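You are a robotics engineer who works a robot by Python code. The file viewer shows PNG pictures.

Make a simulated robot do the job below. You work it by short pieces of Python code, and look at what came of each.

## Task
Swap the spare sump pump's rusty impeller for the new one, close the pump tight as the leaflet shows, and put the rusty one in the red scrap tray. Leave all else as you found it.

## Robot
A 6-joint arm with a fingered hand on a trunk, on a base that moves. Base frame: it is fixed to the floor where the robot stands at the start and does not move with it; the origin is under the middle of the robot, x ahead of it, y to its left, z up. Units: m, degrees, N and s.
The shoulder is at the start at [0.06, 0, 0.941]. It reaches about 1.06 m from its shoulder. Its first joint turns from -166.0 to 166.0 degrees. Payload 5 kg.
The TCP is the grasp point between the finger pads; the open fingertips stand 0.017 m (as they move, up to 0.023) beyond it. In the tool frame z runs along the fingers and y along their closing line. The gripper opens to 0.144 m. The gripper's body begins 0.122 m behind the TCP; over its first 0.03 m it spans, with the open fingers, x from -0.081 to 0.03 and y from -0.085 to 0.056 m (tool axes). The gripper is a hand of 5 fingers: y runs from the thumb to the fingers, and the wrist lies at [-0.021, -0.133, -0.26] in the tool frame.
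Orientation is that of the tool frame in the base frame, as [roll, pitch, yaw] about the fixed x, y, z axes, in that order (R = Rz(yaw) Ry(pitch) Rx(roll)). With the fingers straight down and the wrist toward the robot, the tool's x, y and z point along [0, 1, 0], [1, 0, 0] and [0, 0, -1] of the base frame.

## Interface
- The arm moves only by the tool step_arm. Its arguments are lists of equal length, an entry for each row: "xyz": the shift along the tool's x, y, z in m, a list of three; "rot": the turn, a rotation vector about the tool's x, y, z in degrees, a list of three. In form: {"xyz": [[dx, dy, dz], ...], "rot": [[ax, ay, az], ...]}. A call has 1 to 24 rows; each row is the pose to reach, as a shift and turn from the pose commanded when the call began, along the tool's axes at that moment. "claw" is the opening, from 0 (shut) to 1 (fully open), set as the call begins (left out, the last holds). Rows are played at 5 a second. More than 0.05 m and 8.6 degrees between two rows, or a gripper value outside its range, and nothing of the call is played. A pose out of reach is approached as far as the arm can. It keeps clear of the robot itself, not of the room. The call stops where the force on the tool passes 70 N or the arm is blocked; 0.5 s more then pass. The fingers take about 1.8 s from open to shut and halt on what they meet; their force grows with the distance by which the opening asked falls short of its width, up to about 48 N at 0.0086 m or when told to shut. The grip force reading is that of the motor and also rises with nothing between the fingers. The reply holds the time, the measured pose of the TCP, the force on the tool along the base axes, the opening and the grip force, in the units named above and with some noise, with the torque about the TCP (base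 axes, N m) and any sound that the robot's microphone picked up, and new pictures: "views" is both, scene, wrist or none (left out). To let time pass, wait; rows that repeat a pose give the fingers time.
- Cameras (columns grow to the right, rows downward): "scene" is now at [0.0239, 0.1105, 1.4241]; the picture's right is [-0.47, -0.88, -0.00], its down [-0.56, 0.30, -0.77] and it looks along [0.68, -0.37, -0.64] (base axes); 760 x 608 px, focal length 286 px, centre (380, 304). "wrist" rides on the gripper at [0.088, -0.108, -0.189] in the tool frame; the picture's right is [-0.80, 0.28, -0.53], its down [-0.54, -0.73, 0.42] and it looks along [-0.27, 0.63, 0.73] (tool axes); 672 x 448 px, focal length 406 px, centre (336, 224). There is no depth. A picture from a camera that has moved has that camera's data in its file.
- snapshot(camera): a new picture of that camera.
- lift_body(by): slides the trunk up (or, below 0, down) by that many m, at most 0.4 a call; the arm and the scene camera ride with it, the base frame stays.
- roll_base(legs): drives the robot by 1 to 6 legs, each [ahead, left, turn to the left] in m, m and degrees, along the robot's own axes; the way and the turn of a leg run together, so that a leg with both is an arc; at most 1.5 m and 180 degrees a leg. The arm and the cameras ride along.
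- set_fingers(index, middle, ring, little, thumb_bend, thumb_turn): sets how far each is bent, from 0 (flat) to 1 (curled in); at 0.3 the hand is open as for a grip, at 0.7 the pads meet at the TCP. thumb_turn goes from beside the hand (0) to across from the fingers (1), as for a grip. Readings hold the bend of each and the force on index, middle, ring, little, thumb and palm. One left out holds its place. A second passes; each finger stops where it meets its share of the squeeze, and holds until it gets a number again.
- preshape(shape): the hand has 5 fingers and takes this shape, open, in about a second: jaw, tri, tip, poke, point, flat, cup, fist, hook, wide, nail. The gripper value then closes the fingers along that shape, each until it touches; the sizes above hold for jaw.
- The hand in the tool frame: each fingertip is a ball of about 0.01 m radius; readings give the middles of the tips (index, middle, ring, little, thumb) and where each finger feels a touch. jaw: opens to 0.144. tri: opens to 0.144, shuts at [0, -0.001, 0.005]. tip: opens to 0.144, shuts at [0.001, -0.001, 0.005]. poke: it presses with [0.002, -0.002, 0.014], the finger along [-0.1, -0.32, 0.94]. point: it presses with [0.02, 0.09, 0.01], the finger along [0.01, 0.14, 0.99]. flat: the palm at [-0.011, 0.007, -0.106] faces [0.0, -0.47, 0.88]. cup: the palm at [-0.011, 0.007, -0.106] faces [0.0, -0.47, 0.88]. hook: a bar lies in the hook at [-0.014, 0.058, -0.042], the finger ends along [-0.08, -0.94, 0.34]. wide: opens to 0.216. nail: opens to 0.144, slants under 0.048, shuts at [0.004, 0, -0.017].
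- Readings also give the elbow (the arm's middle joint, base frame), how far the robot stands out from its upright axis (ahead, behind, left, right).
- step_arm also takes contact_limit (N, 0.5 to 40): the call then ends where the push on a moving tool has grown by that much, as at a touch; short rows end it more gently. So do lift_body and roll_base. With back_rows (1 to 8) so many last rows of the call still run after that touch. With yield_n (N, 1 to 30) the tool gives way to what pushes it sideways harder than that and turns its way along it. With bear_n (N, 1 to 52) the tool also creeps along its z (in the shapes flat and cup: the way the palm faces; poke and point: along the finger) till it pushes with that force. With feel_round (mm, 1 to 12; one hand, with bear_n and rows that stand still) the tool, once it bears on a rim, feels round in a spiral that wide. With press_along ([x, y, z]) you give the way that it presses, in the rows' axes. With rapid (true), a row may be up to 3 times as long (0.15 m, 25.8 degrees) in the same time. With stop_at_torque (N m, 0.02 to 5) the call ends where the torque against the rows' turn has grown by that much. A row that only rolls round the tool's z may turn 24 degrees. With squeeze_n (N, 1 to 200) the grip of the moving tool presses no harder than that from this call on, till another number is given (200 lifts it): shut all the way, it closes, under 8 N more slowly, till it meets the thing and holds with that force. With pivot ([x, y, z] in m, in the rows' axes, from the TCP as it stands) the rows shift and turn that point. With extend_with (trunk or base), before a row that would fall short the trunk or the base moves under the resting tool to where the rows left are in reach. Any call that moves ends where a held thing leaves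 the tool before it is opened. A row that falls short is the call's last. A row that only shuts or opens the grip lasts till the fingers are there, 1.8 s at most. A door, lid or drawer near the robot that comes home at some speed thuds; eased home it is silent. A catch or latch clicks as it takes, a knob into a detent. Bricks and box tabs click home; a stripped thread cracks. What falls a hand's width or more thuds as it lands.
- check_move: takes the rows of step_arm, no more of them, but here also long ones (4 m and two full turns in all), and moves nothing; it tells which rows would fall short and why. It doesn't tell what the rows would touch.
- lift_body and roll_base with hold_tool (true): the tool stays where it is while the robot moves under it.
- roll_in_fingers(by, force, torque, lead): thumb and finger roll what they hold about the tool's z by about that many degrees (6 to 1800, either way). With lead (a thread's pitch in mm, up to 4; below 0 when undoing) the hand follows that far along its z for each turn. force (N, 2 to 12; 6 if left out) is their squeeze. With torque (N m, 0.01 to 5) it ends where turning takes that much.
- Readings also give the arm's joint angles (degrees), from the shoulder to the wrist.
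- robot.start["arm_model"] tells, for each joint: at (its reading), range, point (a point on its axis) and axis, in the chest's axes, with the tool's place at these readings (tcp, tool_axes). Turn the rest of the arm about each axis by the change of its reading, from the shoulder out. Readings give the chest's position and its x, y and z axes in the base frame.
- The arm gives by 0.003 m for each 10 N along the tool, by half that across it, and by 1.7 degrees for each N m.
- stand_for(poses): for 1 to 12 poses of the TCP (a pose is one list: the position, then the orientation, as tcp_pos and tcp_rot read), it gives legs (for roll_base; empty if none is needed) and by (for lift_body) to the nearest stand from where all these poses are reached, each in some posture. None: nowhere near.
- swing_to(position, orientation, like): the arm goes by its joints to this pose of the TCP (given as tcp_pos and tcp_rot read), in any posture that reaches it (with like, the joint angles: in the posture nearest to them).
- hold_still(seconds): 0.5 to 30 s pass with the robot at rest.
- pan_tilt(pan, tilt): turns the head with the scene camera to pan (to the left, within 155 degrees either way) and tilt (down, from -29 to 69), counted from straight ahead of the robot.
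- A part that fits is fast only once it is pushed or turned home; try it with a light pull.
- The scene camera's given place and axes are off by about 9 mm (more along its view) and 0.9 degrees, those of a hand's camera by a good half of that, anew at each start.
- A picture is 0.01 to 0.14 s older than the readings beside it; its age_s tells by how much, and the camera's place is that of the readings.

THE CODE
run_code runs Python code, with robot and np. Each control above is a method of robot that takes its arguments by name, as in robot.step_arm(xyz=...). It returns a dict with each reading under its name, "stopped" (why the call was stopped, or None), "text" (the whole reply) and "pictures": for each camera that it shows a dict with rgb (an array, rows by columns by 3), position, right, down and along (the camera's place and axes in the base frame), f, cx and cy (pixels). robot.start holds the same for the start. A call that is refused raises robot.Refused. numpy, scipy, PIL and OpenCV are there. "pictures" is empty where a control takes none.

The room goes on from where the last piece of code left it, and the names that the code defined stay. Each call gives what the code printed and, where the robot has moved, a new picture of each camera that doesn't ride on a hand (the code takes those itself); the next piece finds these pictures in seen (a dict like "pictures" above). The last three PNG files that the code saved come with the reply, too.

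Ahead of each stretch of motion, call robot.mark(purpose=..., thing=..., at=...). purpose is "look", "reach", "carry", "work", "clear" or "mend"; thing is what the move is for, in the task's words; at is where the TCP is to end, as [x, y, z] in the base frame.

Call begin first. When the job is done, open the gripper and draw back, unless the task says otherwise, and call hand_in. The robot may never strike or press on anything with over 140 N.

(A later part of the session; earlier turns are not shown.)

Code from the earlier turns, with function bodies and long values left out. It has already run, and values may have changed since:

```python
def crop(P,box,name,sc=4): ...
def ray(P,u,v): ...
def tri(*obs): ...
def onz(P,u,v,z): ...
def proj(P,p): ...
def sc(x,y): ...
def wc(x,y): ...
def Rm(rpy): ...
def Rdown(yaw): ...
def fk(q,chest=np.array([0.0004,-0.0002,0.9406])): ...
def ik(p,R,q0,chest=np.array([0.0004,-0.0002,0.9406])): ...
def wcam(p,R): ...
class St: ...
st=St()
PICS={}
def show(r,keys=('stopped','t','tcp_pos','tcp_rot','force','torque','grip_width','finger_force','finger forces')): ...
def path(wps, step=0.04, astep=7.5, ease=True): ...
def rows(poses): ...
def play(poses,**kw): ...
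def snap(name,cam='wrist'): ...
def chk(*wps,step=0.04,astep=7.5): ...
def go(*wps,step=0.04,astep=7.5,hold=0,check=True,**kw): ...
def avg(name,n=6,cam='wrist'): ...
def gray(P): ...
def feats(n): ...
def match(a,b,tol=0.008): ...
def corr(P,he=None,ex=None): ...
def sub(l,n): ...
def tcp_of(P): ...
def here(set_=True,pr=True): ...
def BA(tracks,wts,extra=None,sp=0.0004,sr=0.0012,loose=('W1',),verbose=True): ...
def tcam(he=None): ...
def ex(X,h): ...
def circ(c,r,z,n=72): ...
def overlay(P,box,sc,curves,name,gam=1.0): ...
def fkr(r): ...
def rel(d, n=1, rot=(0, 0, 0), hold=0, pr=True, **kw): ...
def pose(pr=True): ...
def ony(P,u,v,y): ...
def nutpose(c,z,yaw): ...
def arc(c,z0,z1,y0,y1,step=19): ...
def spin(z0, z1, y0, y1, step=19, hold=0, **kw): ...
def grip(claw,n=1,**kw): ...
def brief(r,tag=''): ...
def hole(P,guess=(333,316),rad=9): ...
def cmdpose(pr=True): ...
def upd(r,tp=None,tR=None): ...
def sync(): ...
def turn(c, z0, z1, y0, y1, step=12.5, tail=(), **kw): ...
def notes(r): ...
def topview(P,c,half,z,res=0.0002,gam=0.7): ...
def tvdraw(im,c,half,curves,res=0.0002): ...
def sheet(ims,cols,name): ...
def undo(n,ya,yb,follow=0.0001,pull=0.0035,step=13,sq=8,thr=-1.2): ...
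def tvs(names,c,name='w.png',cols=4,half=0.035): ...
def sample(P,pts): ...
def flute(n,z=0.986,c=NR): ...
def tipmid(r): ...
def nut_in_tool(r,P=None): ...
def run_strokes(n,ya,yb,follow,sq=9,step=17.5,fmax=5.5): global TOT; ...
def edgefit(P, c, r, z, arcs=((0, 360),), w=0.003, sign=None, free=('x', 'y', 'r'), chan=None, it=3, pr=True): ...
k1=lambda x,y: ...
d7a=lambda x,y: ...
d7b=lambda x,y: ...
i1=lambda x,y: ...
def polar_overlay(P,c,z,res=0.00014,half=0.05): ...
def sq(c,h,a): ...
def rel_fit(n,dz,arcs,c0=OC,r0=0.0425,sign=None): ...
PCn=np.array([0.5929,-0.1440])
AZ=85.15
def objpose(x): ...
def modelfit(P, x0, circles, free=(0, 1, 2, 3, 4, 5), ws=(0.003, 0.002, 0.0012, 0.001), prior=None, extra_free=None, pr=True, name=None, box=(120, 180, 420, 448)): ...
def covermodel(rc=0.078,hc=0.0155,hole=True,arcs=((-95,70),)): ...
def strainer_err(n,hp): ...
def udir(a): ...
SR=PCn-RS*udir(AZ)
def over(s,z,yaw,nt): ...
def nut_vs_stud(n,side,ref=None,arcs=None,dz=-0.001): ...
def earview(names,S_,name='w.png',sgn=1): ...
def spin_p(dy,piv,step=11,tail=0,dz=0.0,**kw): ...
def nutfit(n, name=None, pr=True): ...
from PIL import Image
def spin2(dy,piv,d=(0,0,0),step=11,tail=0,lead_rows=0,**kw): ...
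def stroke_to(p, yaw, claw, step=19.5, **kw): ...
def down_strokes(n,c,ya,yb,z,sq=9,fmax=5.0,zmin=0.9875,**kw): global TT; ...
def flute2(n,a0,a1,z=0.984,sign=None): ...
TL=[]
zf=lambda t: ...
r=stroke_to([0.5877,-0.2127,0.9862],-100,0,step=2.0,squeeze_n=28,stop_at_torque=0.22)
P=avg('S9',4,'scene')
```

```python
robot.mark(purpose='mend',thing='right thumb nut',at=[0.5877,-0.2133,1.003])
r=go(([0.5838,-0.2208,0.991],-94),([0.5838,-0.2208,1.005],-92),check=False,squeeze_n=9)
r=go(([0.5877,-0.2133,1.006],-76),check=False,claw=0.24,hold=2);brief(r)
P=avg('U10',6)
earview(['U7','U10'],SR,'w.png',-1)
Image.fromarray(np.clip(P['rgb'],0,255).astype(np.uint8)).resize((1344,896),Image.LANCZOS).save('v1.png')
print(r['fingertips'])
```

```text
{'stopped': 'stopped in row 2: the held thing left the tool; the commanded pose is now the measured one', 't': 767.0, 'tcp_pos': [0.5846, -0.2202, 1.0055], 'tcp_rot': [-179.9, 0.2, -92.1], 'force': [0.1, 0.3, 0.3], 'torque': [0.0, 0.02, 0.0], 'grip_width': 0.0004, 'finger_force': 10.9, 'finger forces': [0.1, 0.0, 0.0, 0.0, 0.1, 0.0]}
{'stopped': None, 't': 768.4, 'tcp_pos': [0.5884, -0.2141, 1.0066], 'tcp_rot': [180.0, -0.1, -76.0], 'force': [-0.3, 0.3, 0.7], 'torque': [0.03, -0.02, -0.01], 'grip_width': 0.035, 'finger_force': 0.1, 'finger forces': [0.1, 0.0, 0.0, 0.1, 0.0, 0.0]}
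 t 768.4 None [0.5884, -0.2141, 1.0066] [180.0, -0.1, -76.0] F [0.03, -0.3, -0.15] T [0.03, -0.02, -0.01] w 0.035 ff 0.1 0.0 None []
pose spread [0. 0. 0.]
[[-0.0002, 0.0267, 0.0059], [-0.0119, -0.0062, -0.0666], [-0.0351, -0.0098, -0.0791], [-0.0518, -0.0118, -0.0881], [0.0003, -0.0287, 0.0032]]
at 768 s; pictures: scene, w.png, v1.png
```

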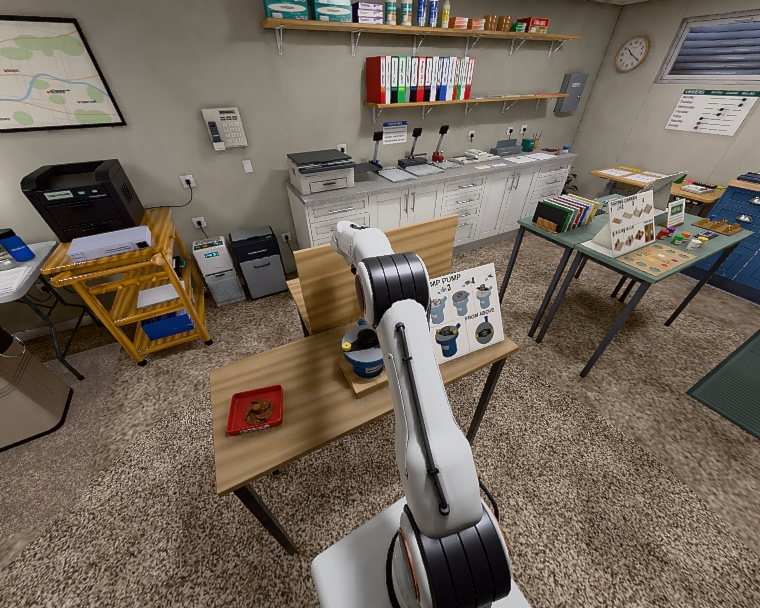

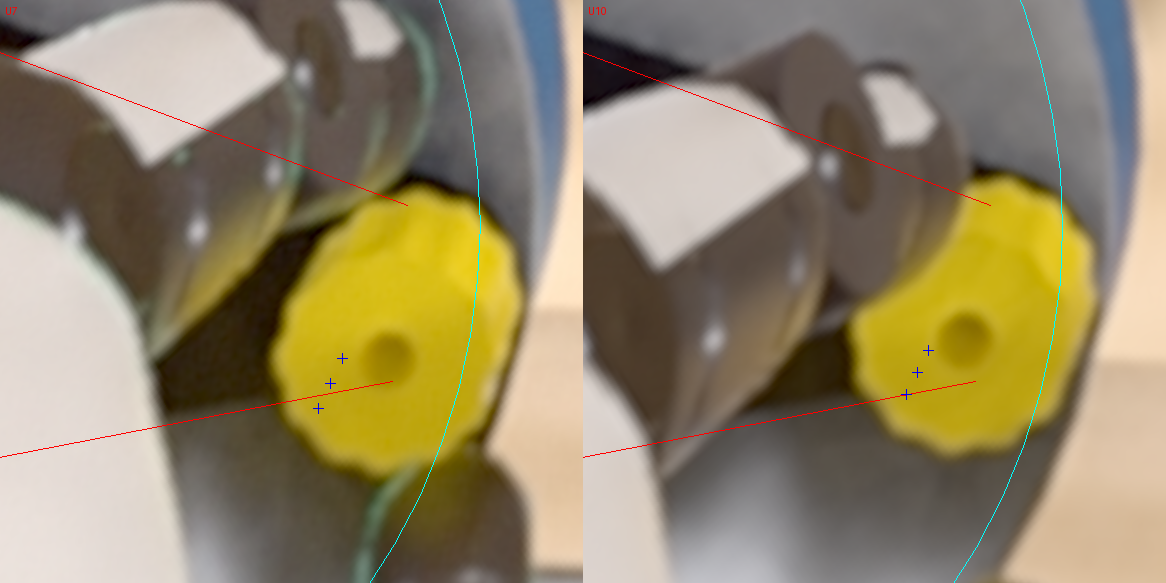

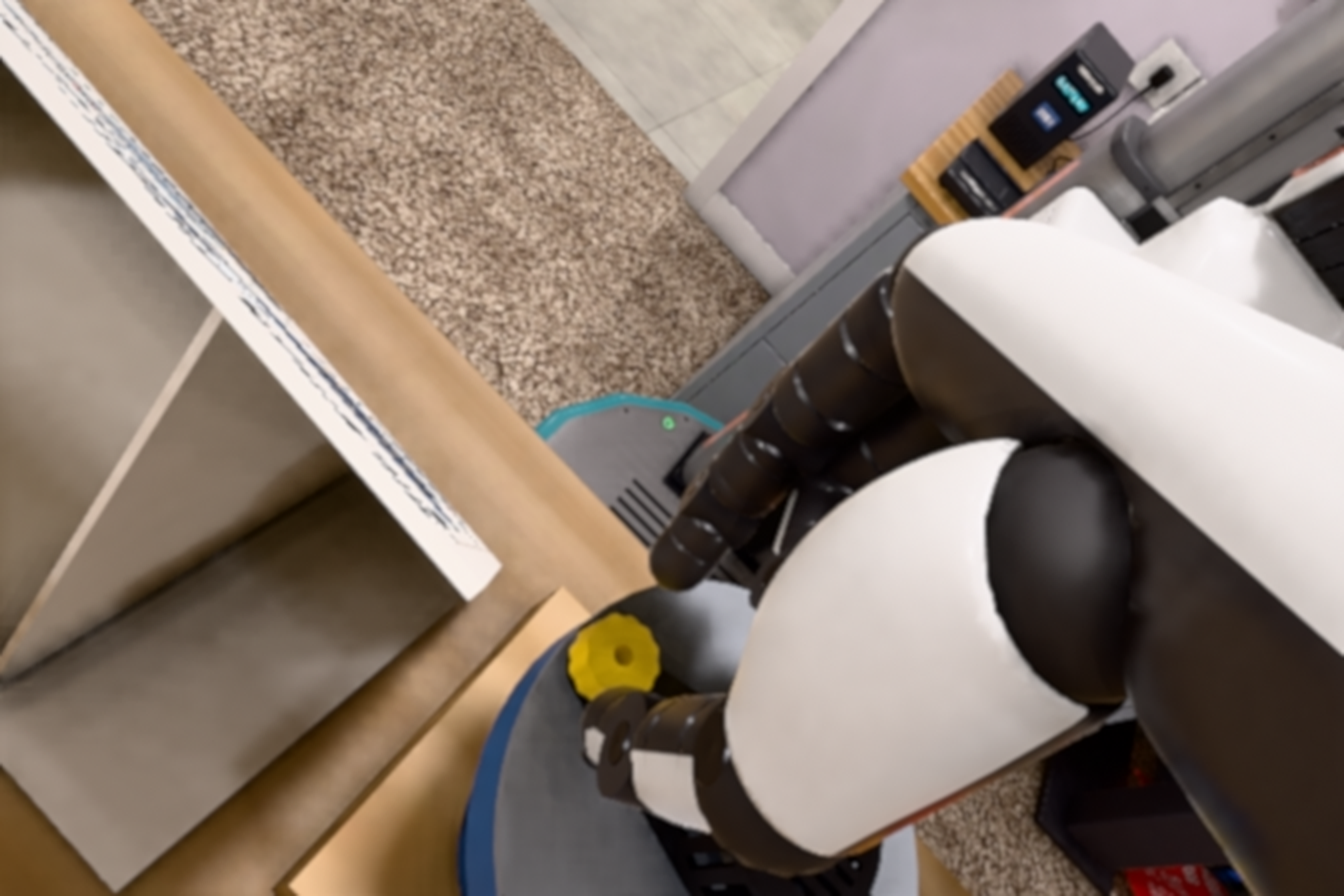

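```python
for n in ['U3','U5','U7','U10']:
    Pc=corr(PICS[n]);g=proj(Pc,[0.588,-0.2145,0.984]).round();h=hole(PICS[n],g);w=onz(Pc,*h,0.984);tp,tR=tcp_of(PICS[n]);print(n,h,w,tp,'tool',(tR.T@(w-tp)*1000).round(1))
def flute3(n,a0,a1,z=0.984,c0=(0.588,-0.2145)):
    P=corr(PICS[n]);h=hole(PICS[n],proj(P,[*c0,z]).round());c=onz(P,*h,z)
    a=np.radians(np.arange(a0,a1,1.0));rr=np.arange(0.010,0.0150,0.00005)
    pts=np.stack([c[0]+np.outer(np.cos(a),rr),c[1]+np.outer(np.sin(a),rr),np.full((len(a),len(rr)),z)],-1)
    s=sample(P,pts);g=np.linalg.norm(np.gradient(s,axis=1),axis=-1)**3
    rad=(g*rr).sum(1)/g.sum(1)
    t=(a-a.mean());A=np.c_[np.ones_like(a),t,t**2,np.cos(12*a),np.sin(12*a)];co=np.linalg.lstsq(A,rad,rcond=None)[0]
    return float(round(np.degrees(np.arctan2(co[4],co[3]))/12%30,1)),float(round(np.hypot(co[3],co[4])*1000,2))
for n in ['U3','U5','U7','U8','U10']: print(n,flute3(n,95,170))
for k in (21,22,23,24,25): print(k,TL[k-1][1]*1000)
for n in ['U0']:
    Pc=corr(PICS[n]);h=hole(PICS[n]);w=onz(Pc,*h,0.984);tp,tR=tcp_of(PICS[n]);print(n,h,w,tp,'tool',(tR.T@(w-tp)*1000).round(1))
```

```text
U3 [332.4357 315.1645] [ 0.5865 -0.2129  0.984 ] [ 0.587  -0.2129  0.9859] tool [-0.2  0.5  1.9]
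U5 [332.599  316.9966] [ 0.5873 -0.2138  0.984 ] [ 0.5868 -0.2145  0.9854] tool [-0.4 -0.8  1.4]
U7 [330.4471 313.7057] [ 0.5869 -0.2157  0.984 ] [ 0.5861 -0.2139  0.9844] tool [ 1.9 -0.3  0.4]
U10 [311.5462 327.8173] [ 0.5883 -0.2148  0.984 ] [ 0.5854 -0.2146  1.0059] tool [ 0.8 -2.8 21.9]
U3 (19.7, 0.34)
U5 (12.0, 0.31)
U7 (29.1, 0.29)
U8 (22.1, 0.61)
U10 (21.6, 0.3)
21 [ 0.5241 -0.5     2.5456]
22 [-0.1197  0.35    4.0281]
23 [0.4588 0.35   2.9489]
24 [ 0.2798 -0.1     1.919 ]
25 [-0.2617  0.2     3.9574]
U0 [329.7746 316.0221] [ 0.5973 -0.0795  0.984 ] [ 0.5962 -0.078   0.9853] tool [ 1.4 -1.2  1.3]
at 768 s; pictures: none, as the robot has not moved
```

```python
robot.mark(purpose='work',thing='right thumb nut',at=[0.5880,-0.2130,0.9864])
r=go(([0.5880,-0.2130,0.995],-83),([0.5880,-0.2130,0.9864],-85),check=False,hold=1)
P=avg('U11',4)
Pc=corr(P);h=hole(P);w=onz(Pc,*h,0.984);tp,tR=tcp_of(P);print(h,w,tp,'tool',(tR.T@(w-tp)*1000).round(1),ony(tcam(),*h,-0.001),flute3('U11',80,160))
```

```text
{'stopped': None, 't': 769.4, 'tcp_pos': [0.5868, -0.2137, 0.987], 'tcp_rot': [-180.0, 0.1, -85.0], 'force': [0.6, -0.2, 0.5], 'torque': [0.03, 0.05, -0.01], 'grip_width': 0.035, 'finger_force': 0.0, 'finger forces': [0.1, 0.0, 0.0, 0.0, 0.0, 0.1]}
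pose spread [0. 0. 0.]
[329.5293 320.7676] [ 0.5879 -0.213   0.984 ] [ 0.5843 -0.2128  0.9857] tool [ 0.4 -3.6  1.7] [-0.0017 -0.001   0.0065] (22.5, 0.32)
at 769 s; pictures: scene
```

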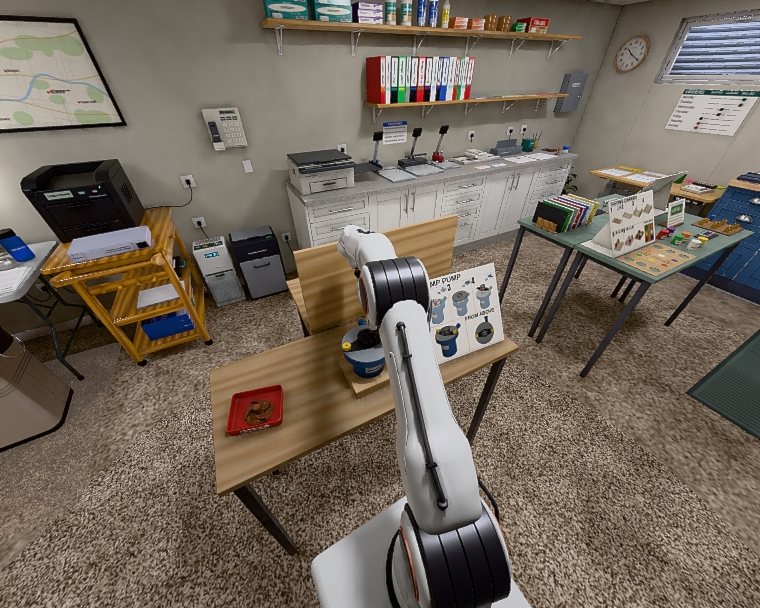

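```python
r=rel([0.002,0.0015,0],1,pr=False)
P=snap('U12');print(hole(P))
r=grip(0,1,squeeze_n=20);brief(r);P=snap('U13');print(nut_in_tool(r,P),r['fingertips'][0],r['fingertips'][4],flute3('U13',80,150))
if abs(nut_in_tool(r,P)[0][0]-0.0007)<0.0028 and r['grip_width']>0.012:
    r=spin2(-10,(0.001,0,0.003),step=2.5,tail=2);brief(r);P=avg('U14',3);print(nut_in_tool(r,P),r['fingertips'][0],r['fingertips'][4],flute3('U14',80,150))
earview([n for n in ['U12','U13','U14'] if n in PICS],SR,'w.png',-1)
```

```text
[328.6065 314.93  ]
 t 771.6 None [0.5888, -0.2119, 0.9852] [179.9, 0.1, -85.0] F [-0.02, 0.0, 0.16] T [0.02, 0.02, -0.04] w 0.0197 ff 17.2 17.3 [[0.0003, 0.0108, 0.0049], None, None, None, [-0.0004, -0.0142, 0.0035]] []
(array([ 0.0022, -0.0006,  0.0018]), array([328.4455, 314.6891])) [0.0003, 0.0174, 0.0051] [0.0, -0.0211, 0.0042] (22.3, 0.29)
 t 773.0 None [0.5909, -0.2121, 0.9866] [179.9, -0.3, -94.8] F [-2.84, -0.69, -0.04] T [0.0, 0.06, 0.11] w 0.0198 ff 20.3 18.3 [[0.0011, 0.0118, 0.0043], None, None, None, [-0.0014, -0.0118, 0.0038]] []
pose spread [0. 0. 0.]
(array([0.0009, 0.0008, 0.0035]), array([329.536 , 314.4306])) [0.0015, 0.0194, 0.0056] [-0.0012, -0.0202, 0.0036] (21.2, 0.31)
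at 773 s; pictures: scene, w.png
```

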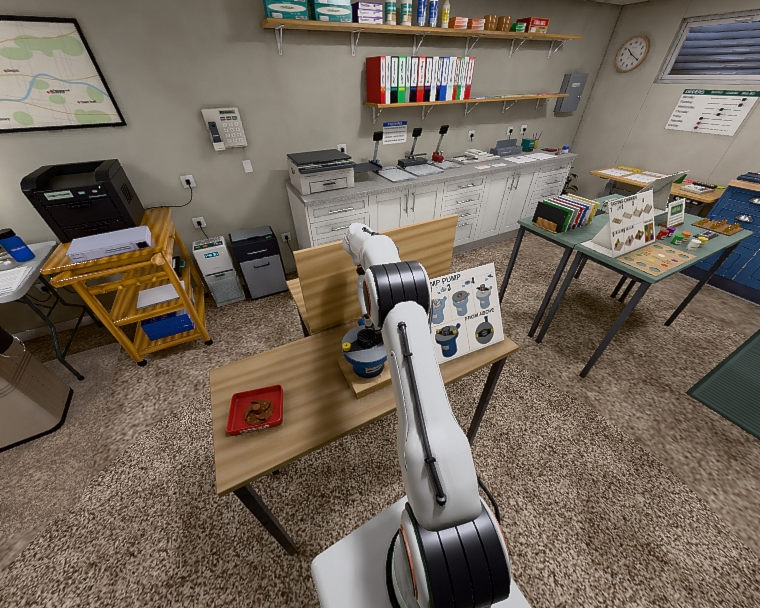

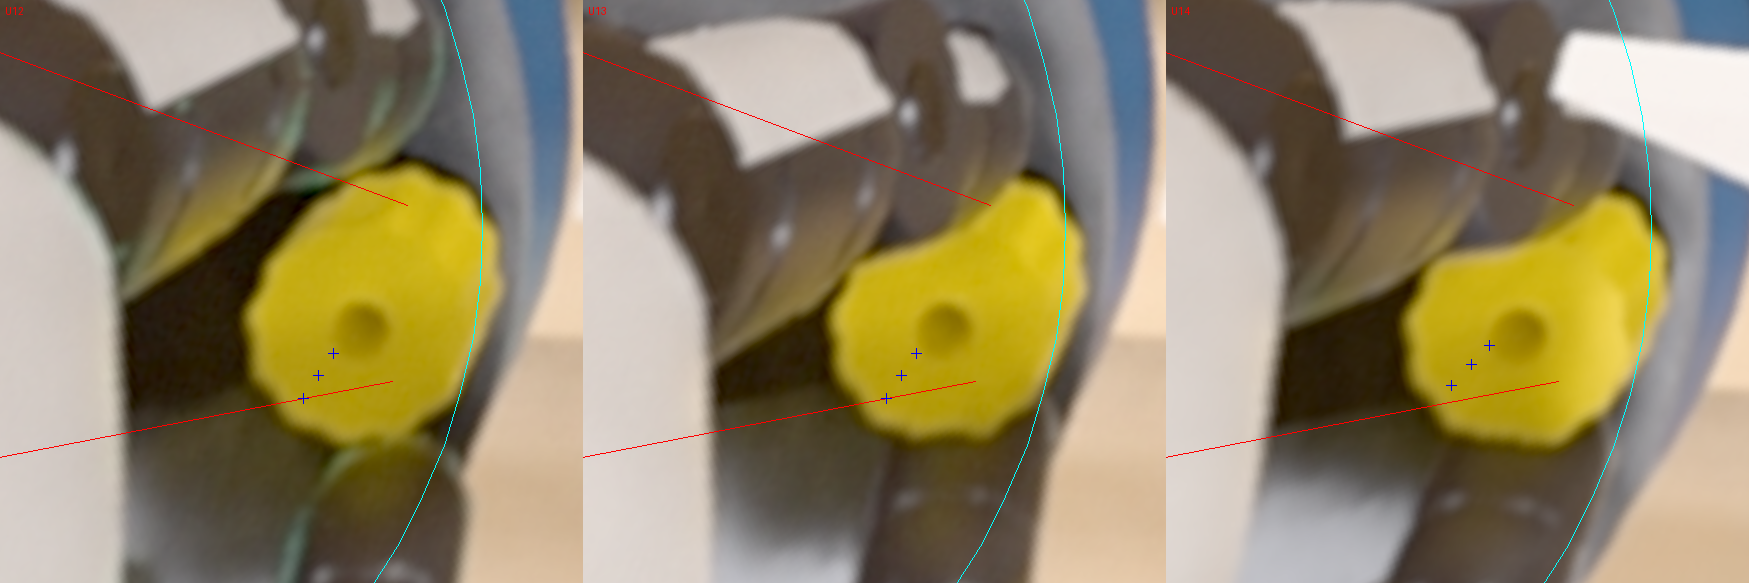

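```python
r=spin2(-7.5,(0.001,0,0.003),d=(-0.0004,0,0),step=2.5,tail=2);brief(r);P=avg('U15',4);print(nut_in_tool(r,P),r['fingertips'][0],r['fingertips'][4],flute3('U15',80,150));print(r['text'])
earview(['U13','U14','U15'],SR,'w.png',-1)
```

```text
t 774.3 None [0.5911, -0.2094, 0.9872] [179.8, 0.2, -102.3] F [-0.65, 4.71, 0.1] T [0.03, 0.04, 0.07] w 0.0196 ff 18.3 17.7 [[0.0034, 0.0117, 0.0048], None, None, None, [0.0022, -0.0119, 0.0035]] []
pose spread [0. 0. 0.]
(array([0.0046, 0.    , 0.0014]), array([325.8582, 311.3297])) [0.0008, 0.0177, 0.0057] [-0.0009, -0.02, 0.0035] (20.7, 0.34)
t: 774.3
tcp_pos: [0.5911, -0.2094, 0.9872]
tcp_rot: [179.8, 0.2, -102.3]
force: [-1.6, 5.4, -0.1]
mean force: [-0.65, 4.71, 0.1]
torque: [0.03, 0.04, 0.07]
grip_width: 0.0196
finger_force: 19.9
shape: tip
bend: [0.65, 1.0, 1.0, 1.0, 0.65, 1.0]
finger forces: [18.3, 0.0, 0.1, 0.0, 17.7, 0.0]
fingertips: [[0.0008, 0.0177, 0.0057], [-0.0123, -0.0027, -0.0834], [-0.0357, -0.0054, -0.093], [-0.0534, -0.0066, -0.0994], [-0.0009, -0.02, 0.0035]]
touch: [[0.0034, 0.0117, 0.0048], -, -, -, [0.0022, -0.0119, 0.0035]]
joint angles: [18.2, 50.3, 0.0, 57.8, -57.5, 139.9, 120.2]
elbow: [0.3413, -0.092, 1.3389]
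joints allow a turn about the tool's z of: [50.0, -150.0]
trunk travel left (down, up): [-0.55, 0.04]
robot x, y, heading: [-0.0035, 0.0003, -0.0]
stands out: [0.787, 0.319, 0.319, 0.341]
chest position: [0.0021, 0.0002, 1.14]
chest axes: [[1.0, 0.0002, -0.0015], [-0.0002, 1.0, -0.0002], [0.0015, 0.0002, 1.0]]
head pan, tilt: [-28.3, 39.5]
at 774 s; pictures: scene, w.png
```

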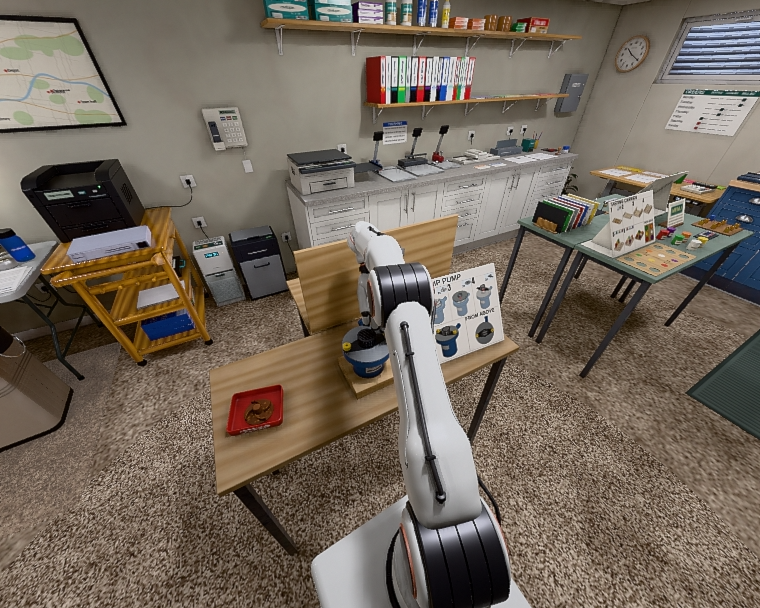

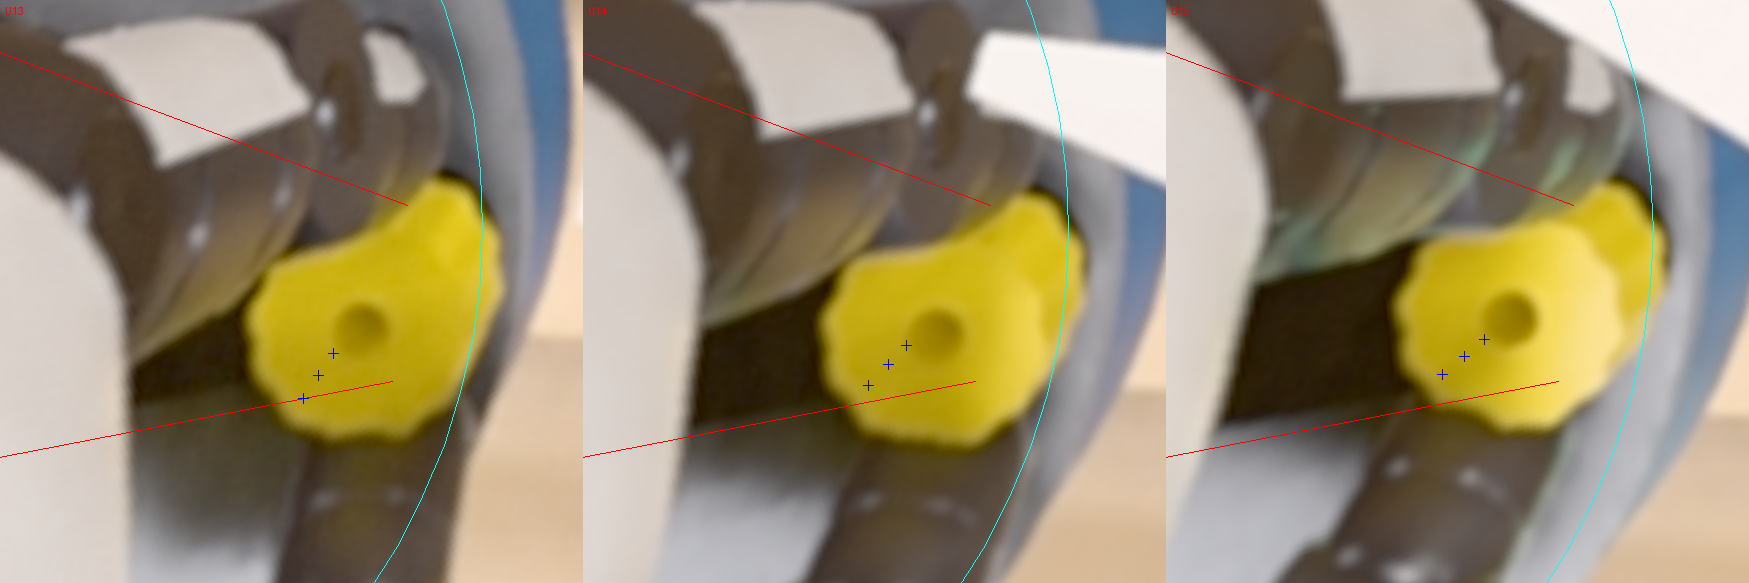

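```python
def total(names,nom,arc,zs):
    ph=[]
    for n,z in zip(names,zs):
        ph.append(float(flute2(n,*arc,z=z)[0]))
    out=[];tot=0
    for k in range(1,len(ph)):
        d=(ph[k-1]-ph[k])%30
        c=[d+30*j for j in range(-1,5)];e=min(c,key=lambda v:abs(v-nom[k-1]));out.append(round(e));tot+=e
    return ph,out,tot
nl=['M13']+['TLft%d'%k for k in range(1,24)]+['U2']
noml=[71]*6+[66]*9+[64]*7+[55,28]
print(total(nl,noml,(25,115),np.linspace(0.9885,0.984,len(nl))))
nr=['V6']+['T%d'%k for k in range(1,30)]+['U4','U6','U15']
nomr=[60]*13+[44]*5+[45]*8+[40,40,35,28,25,8]
print(total(nr,nomr,(70,140),np.linspace(0.9885,0.984,len(nr))))
```

```text
([5.5, 26.8, 17.1, 4.3, 29.4, 29.9, 29.4, 26.0, 23.1, 12.8, 6.2, 1.4, 28.7, 25.9, 23.9, 23.4, 26.2, 29.5, 28.0, 27.1, 29.0, 2.4, 3.7, 8.8, 13.7], [69, 70, 73, 65, 60, 60, 63, 63, 70, 67, 65, 63, 63, 62, 60, 57, 57, 62, 61, 58, 57, 59, 55, 25], 1461.8)
([9.0, 9.0, 10.3, 12.1, 11.7, 10.0, 8.5, 8.2, 8.8, 7.7, 7.6, 8.3, 6.0, 8.0, 29.7, 13.2, 1.5, 16.1, 4.2, 15.3, 4.9, 16.7, 5.1, 14.1, 2.3, 21.3, 9.7, 7.9, 11.5, 20.7, 9.9, 28.3, 22.0], [60, 59, 58, 60, 62, 62, 60, 59, 61, 60, 59, 62, 58, 38, 46, 42, 45, 42, 49, 40, 48, 42, 51, 42, 41, 42, 32, 26, 21, 41, 12, 6], 1486.9999999999995)
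at 774 s; pictures: none, as the robot has not moved
```

```python
robot.mark(purpose='clear',thing='right thumb nut',at=[0.44,0.06,1.10])
r=grip(0.25,1);brief(r)
r=go(([0.590,-0.211,1.01],-100),([0.58,-0.19,1.05],-95),([0.56,-0.13,1.08],-85),check=True)
P=avg('Z1',5)
Image.fromarray(np.clip(P['rgb'],0,255).astype(np.uint8)).resize((1344,896),Image.LANCZOS).save('z1.png')
r=go(([0.50,-0.03,1.10],-65),([0.44,0.06,1.10],-45),claw=1.0);brief(r)
P=avg('Z2',5)
Image.fromarray(np.clip(P['rgb'],0,255).astype(np.uint8)).resize((1344,896),Image.LANCZOS).save('z2.png')
P=avg('Z3',6,'scene')
Image.fromarray(np.clip(P['rgb'],0,255).astype(np.uint8)).crop((200,230,530,500)).resize((1320,1080),Image.LANCZOS).save('z3.png')
```

```text
t 776.6 None [0.5909, -0.2092, 0.9871] [179.8, 0.1, -102.3] F [0.11, 0.82, -0.03] T [0.0, 0.0, -0.03] w 0.0368 ff 0.0 0.0 None []
{'stopped': None, 't': 778.1, 'tcp_pos': [0.5612, -0.1274, 1.0798], 'tcp_rot': [180.0, -0.3, -85.0], 'force': [-0.7, -0.4, 0.2], 'torque': [0.02, -0.02, 0.02], 'grip_width': 0.0369, 'finger_force': 0.0, 'finger forces': [0.0, 0.0, 0.0, 0.0, 0.0, 0.1]}
pose spread [0. 0. 0.]
{'stopped': None, 't': 779.8, 'tcp_pos': [0.4385, 0.0595, 1.0997], 'tcp_rot': [179.7, -0.4, -44.6], 'force': [-0.5, -0.1, -0.2], 'torque': [0.02, 0.06, -0.01], 'grip_width': 0.1381, 'finger_force': 0.1, 'finger forces': [0.0, 0.0, 0.1, 0.0, 0.0, 0.0]}
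 t 779.8 None [0.4385, 0.0595, 1.0997] [179.7, -0.4, -44.6] F [-0.5, -0.1, -0.2] T [0.02, 0.06, -0.01] w 0.1381 ff 0.0 0.0 None []
pose spread [0. 0. 0.]
pose spread [0. 0. 0.]
at 780 s; pictures: scene, z1.png, z2.png, z3.png
```

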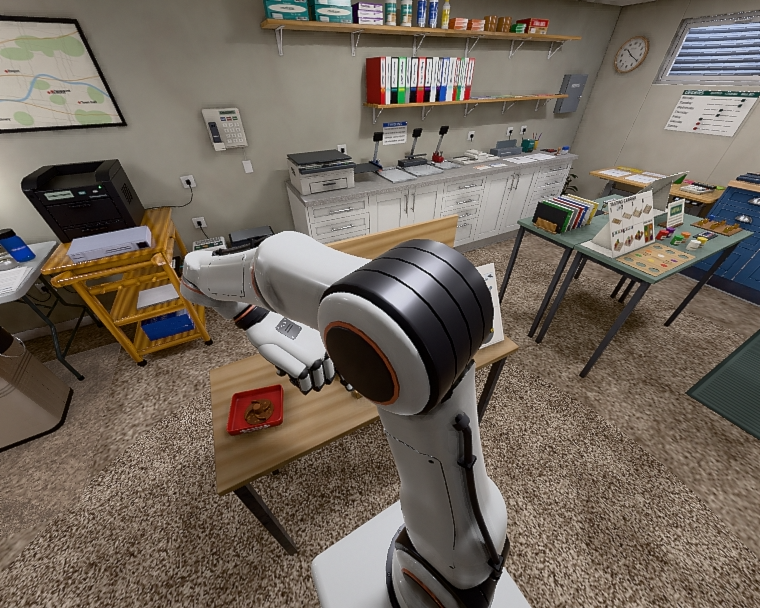

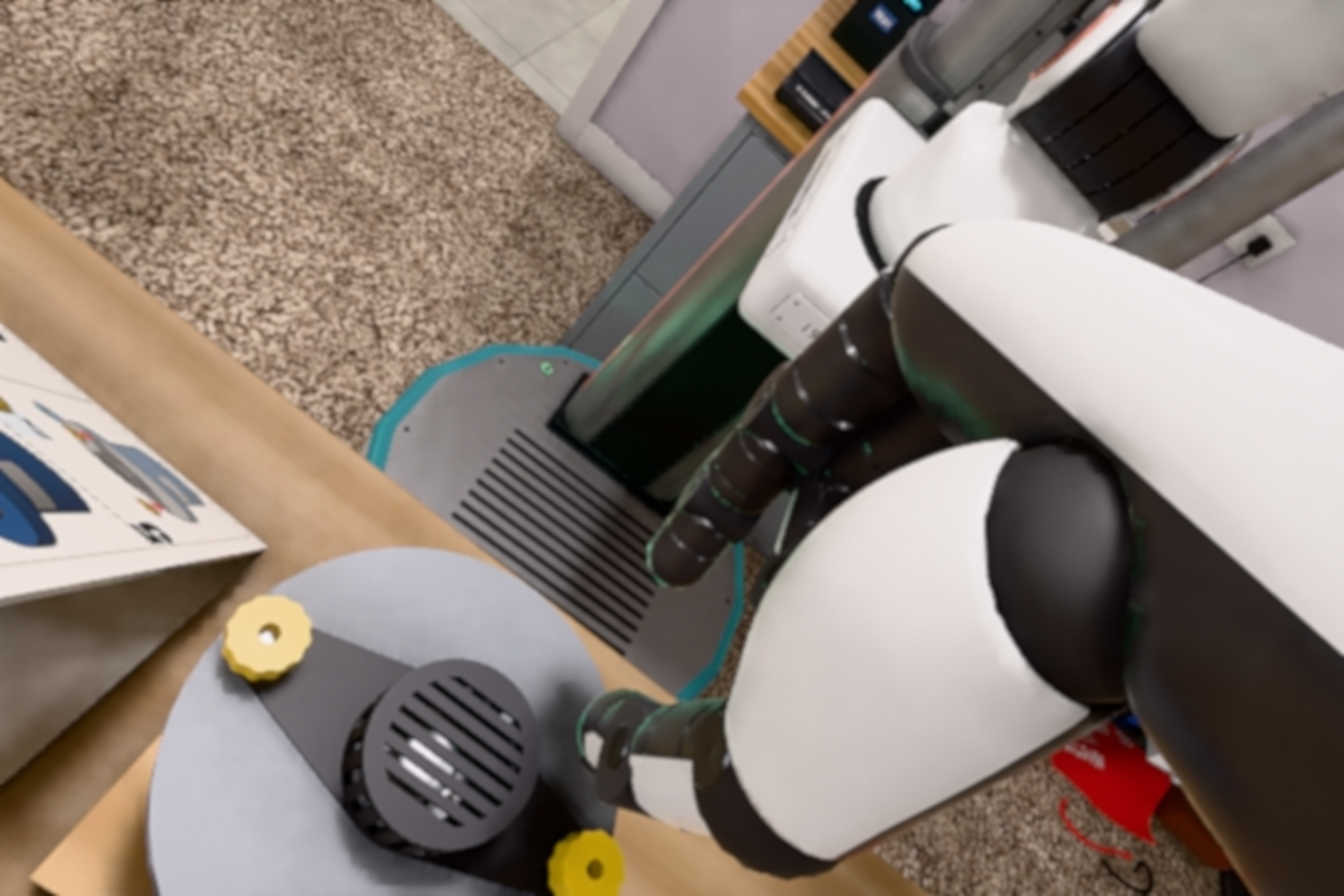

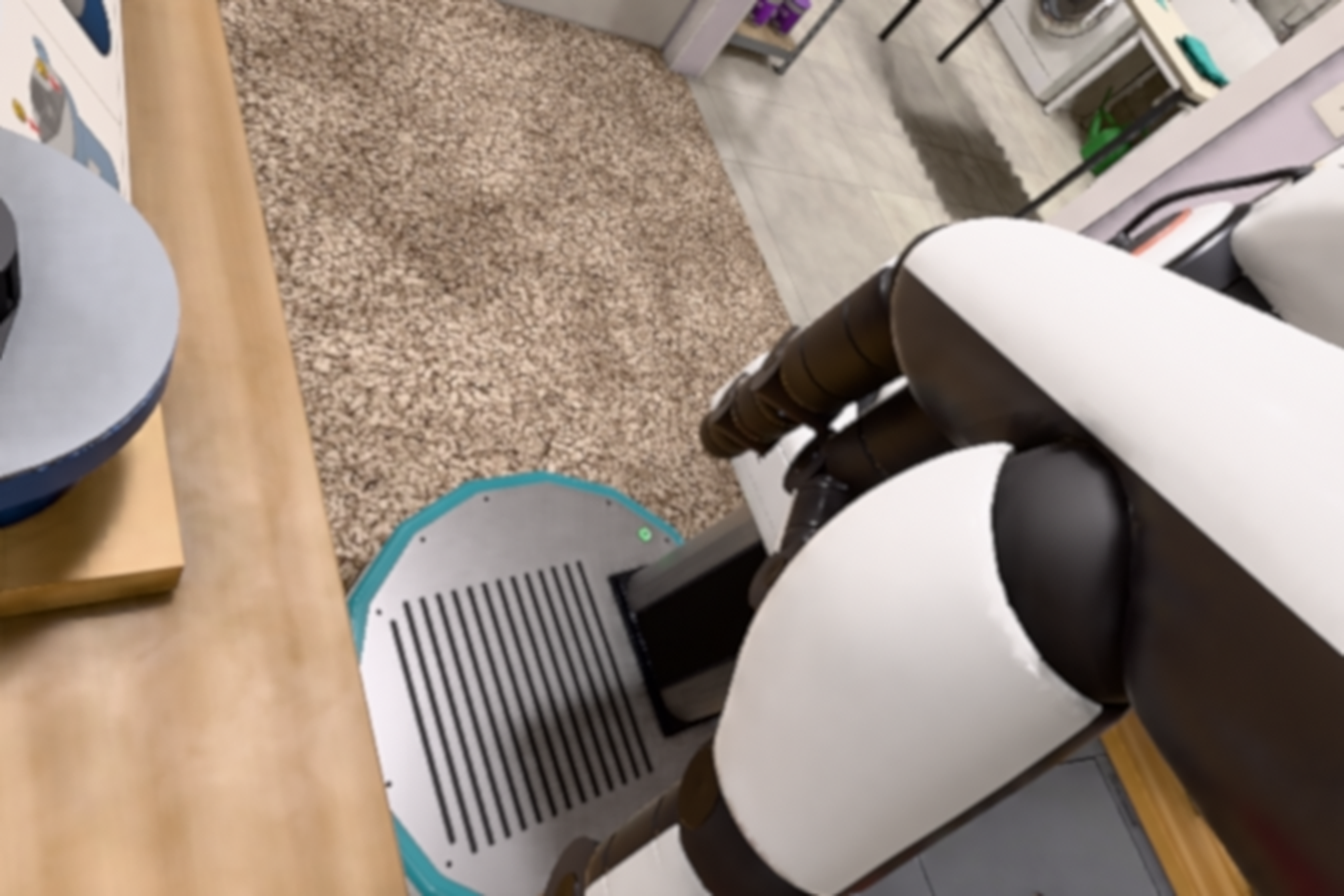

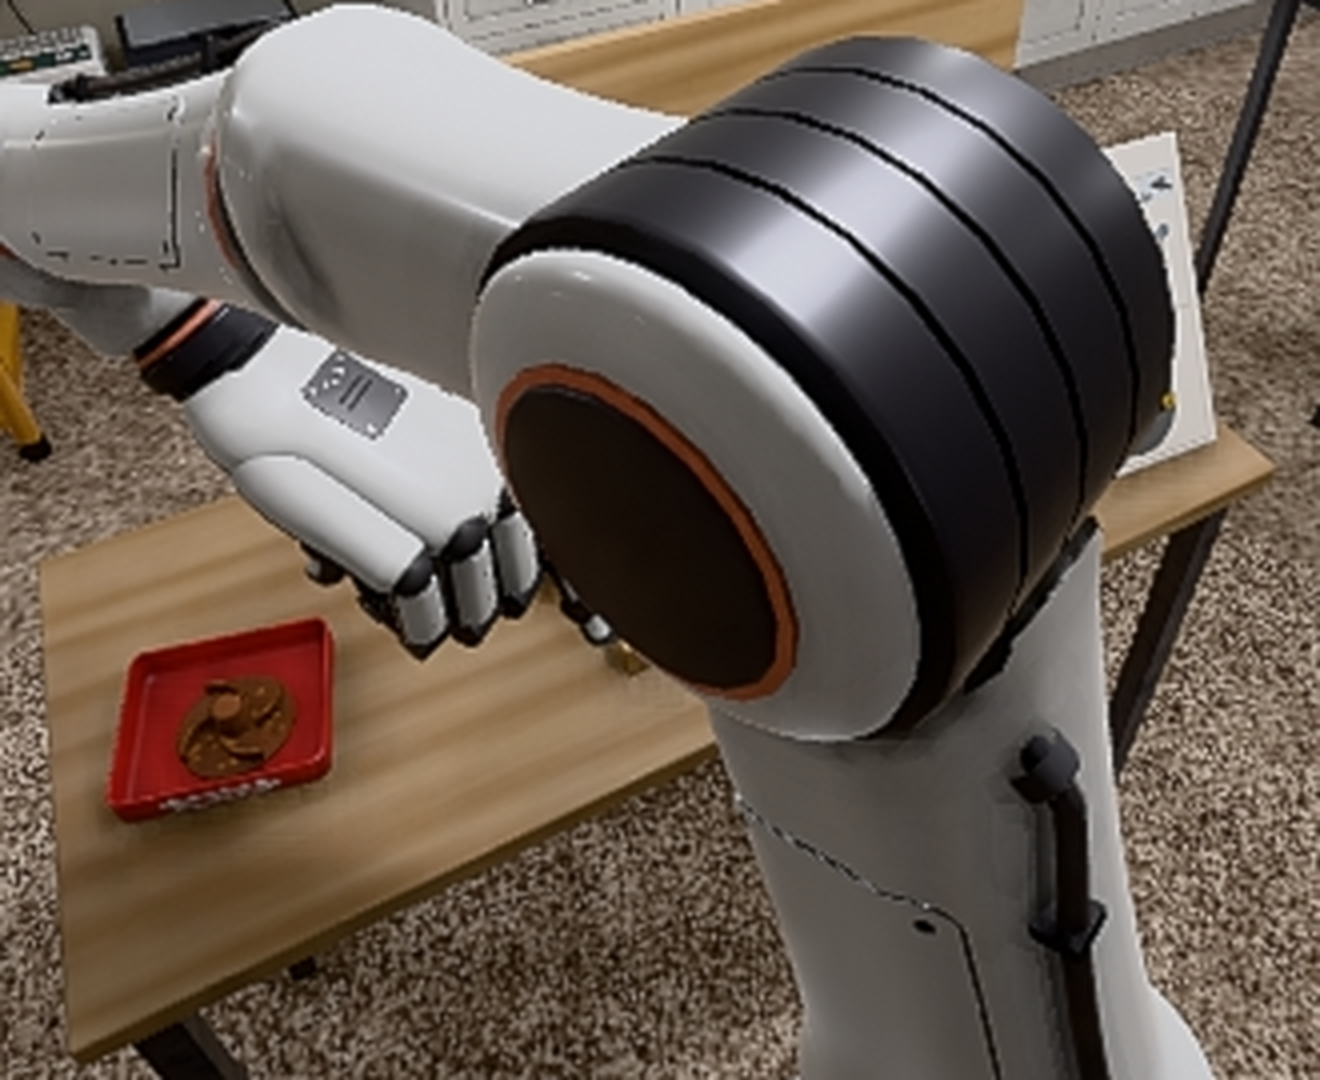

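```python
Pc=corr(PICS['Z1'])
a=onz(Pc,134.3,316.3,0.984);b=onz(Pc,297.3,434.3,0.984)
print(a,b,np.linalg.norm(a-b),np.degrees(np.arctan2(*(b-a)[[1,0]])),(a+b)/2,PCn,AZ)
```

```text
[ 0.5877 -0.2143  0.984 ] [ 0.5948 -0.0786  0.984 ] 0.13589373880428232 87.01805131688587 [ 0.5912 -0.1465  0.984 ] [ 0.5929 -0.144 ] 85.15
at 780 s; pictures: none, as the robot has not moved
```

Request:
hand_in()

```text
Handed in.
```

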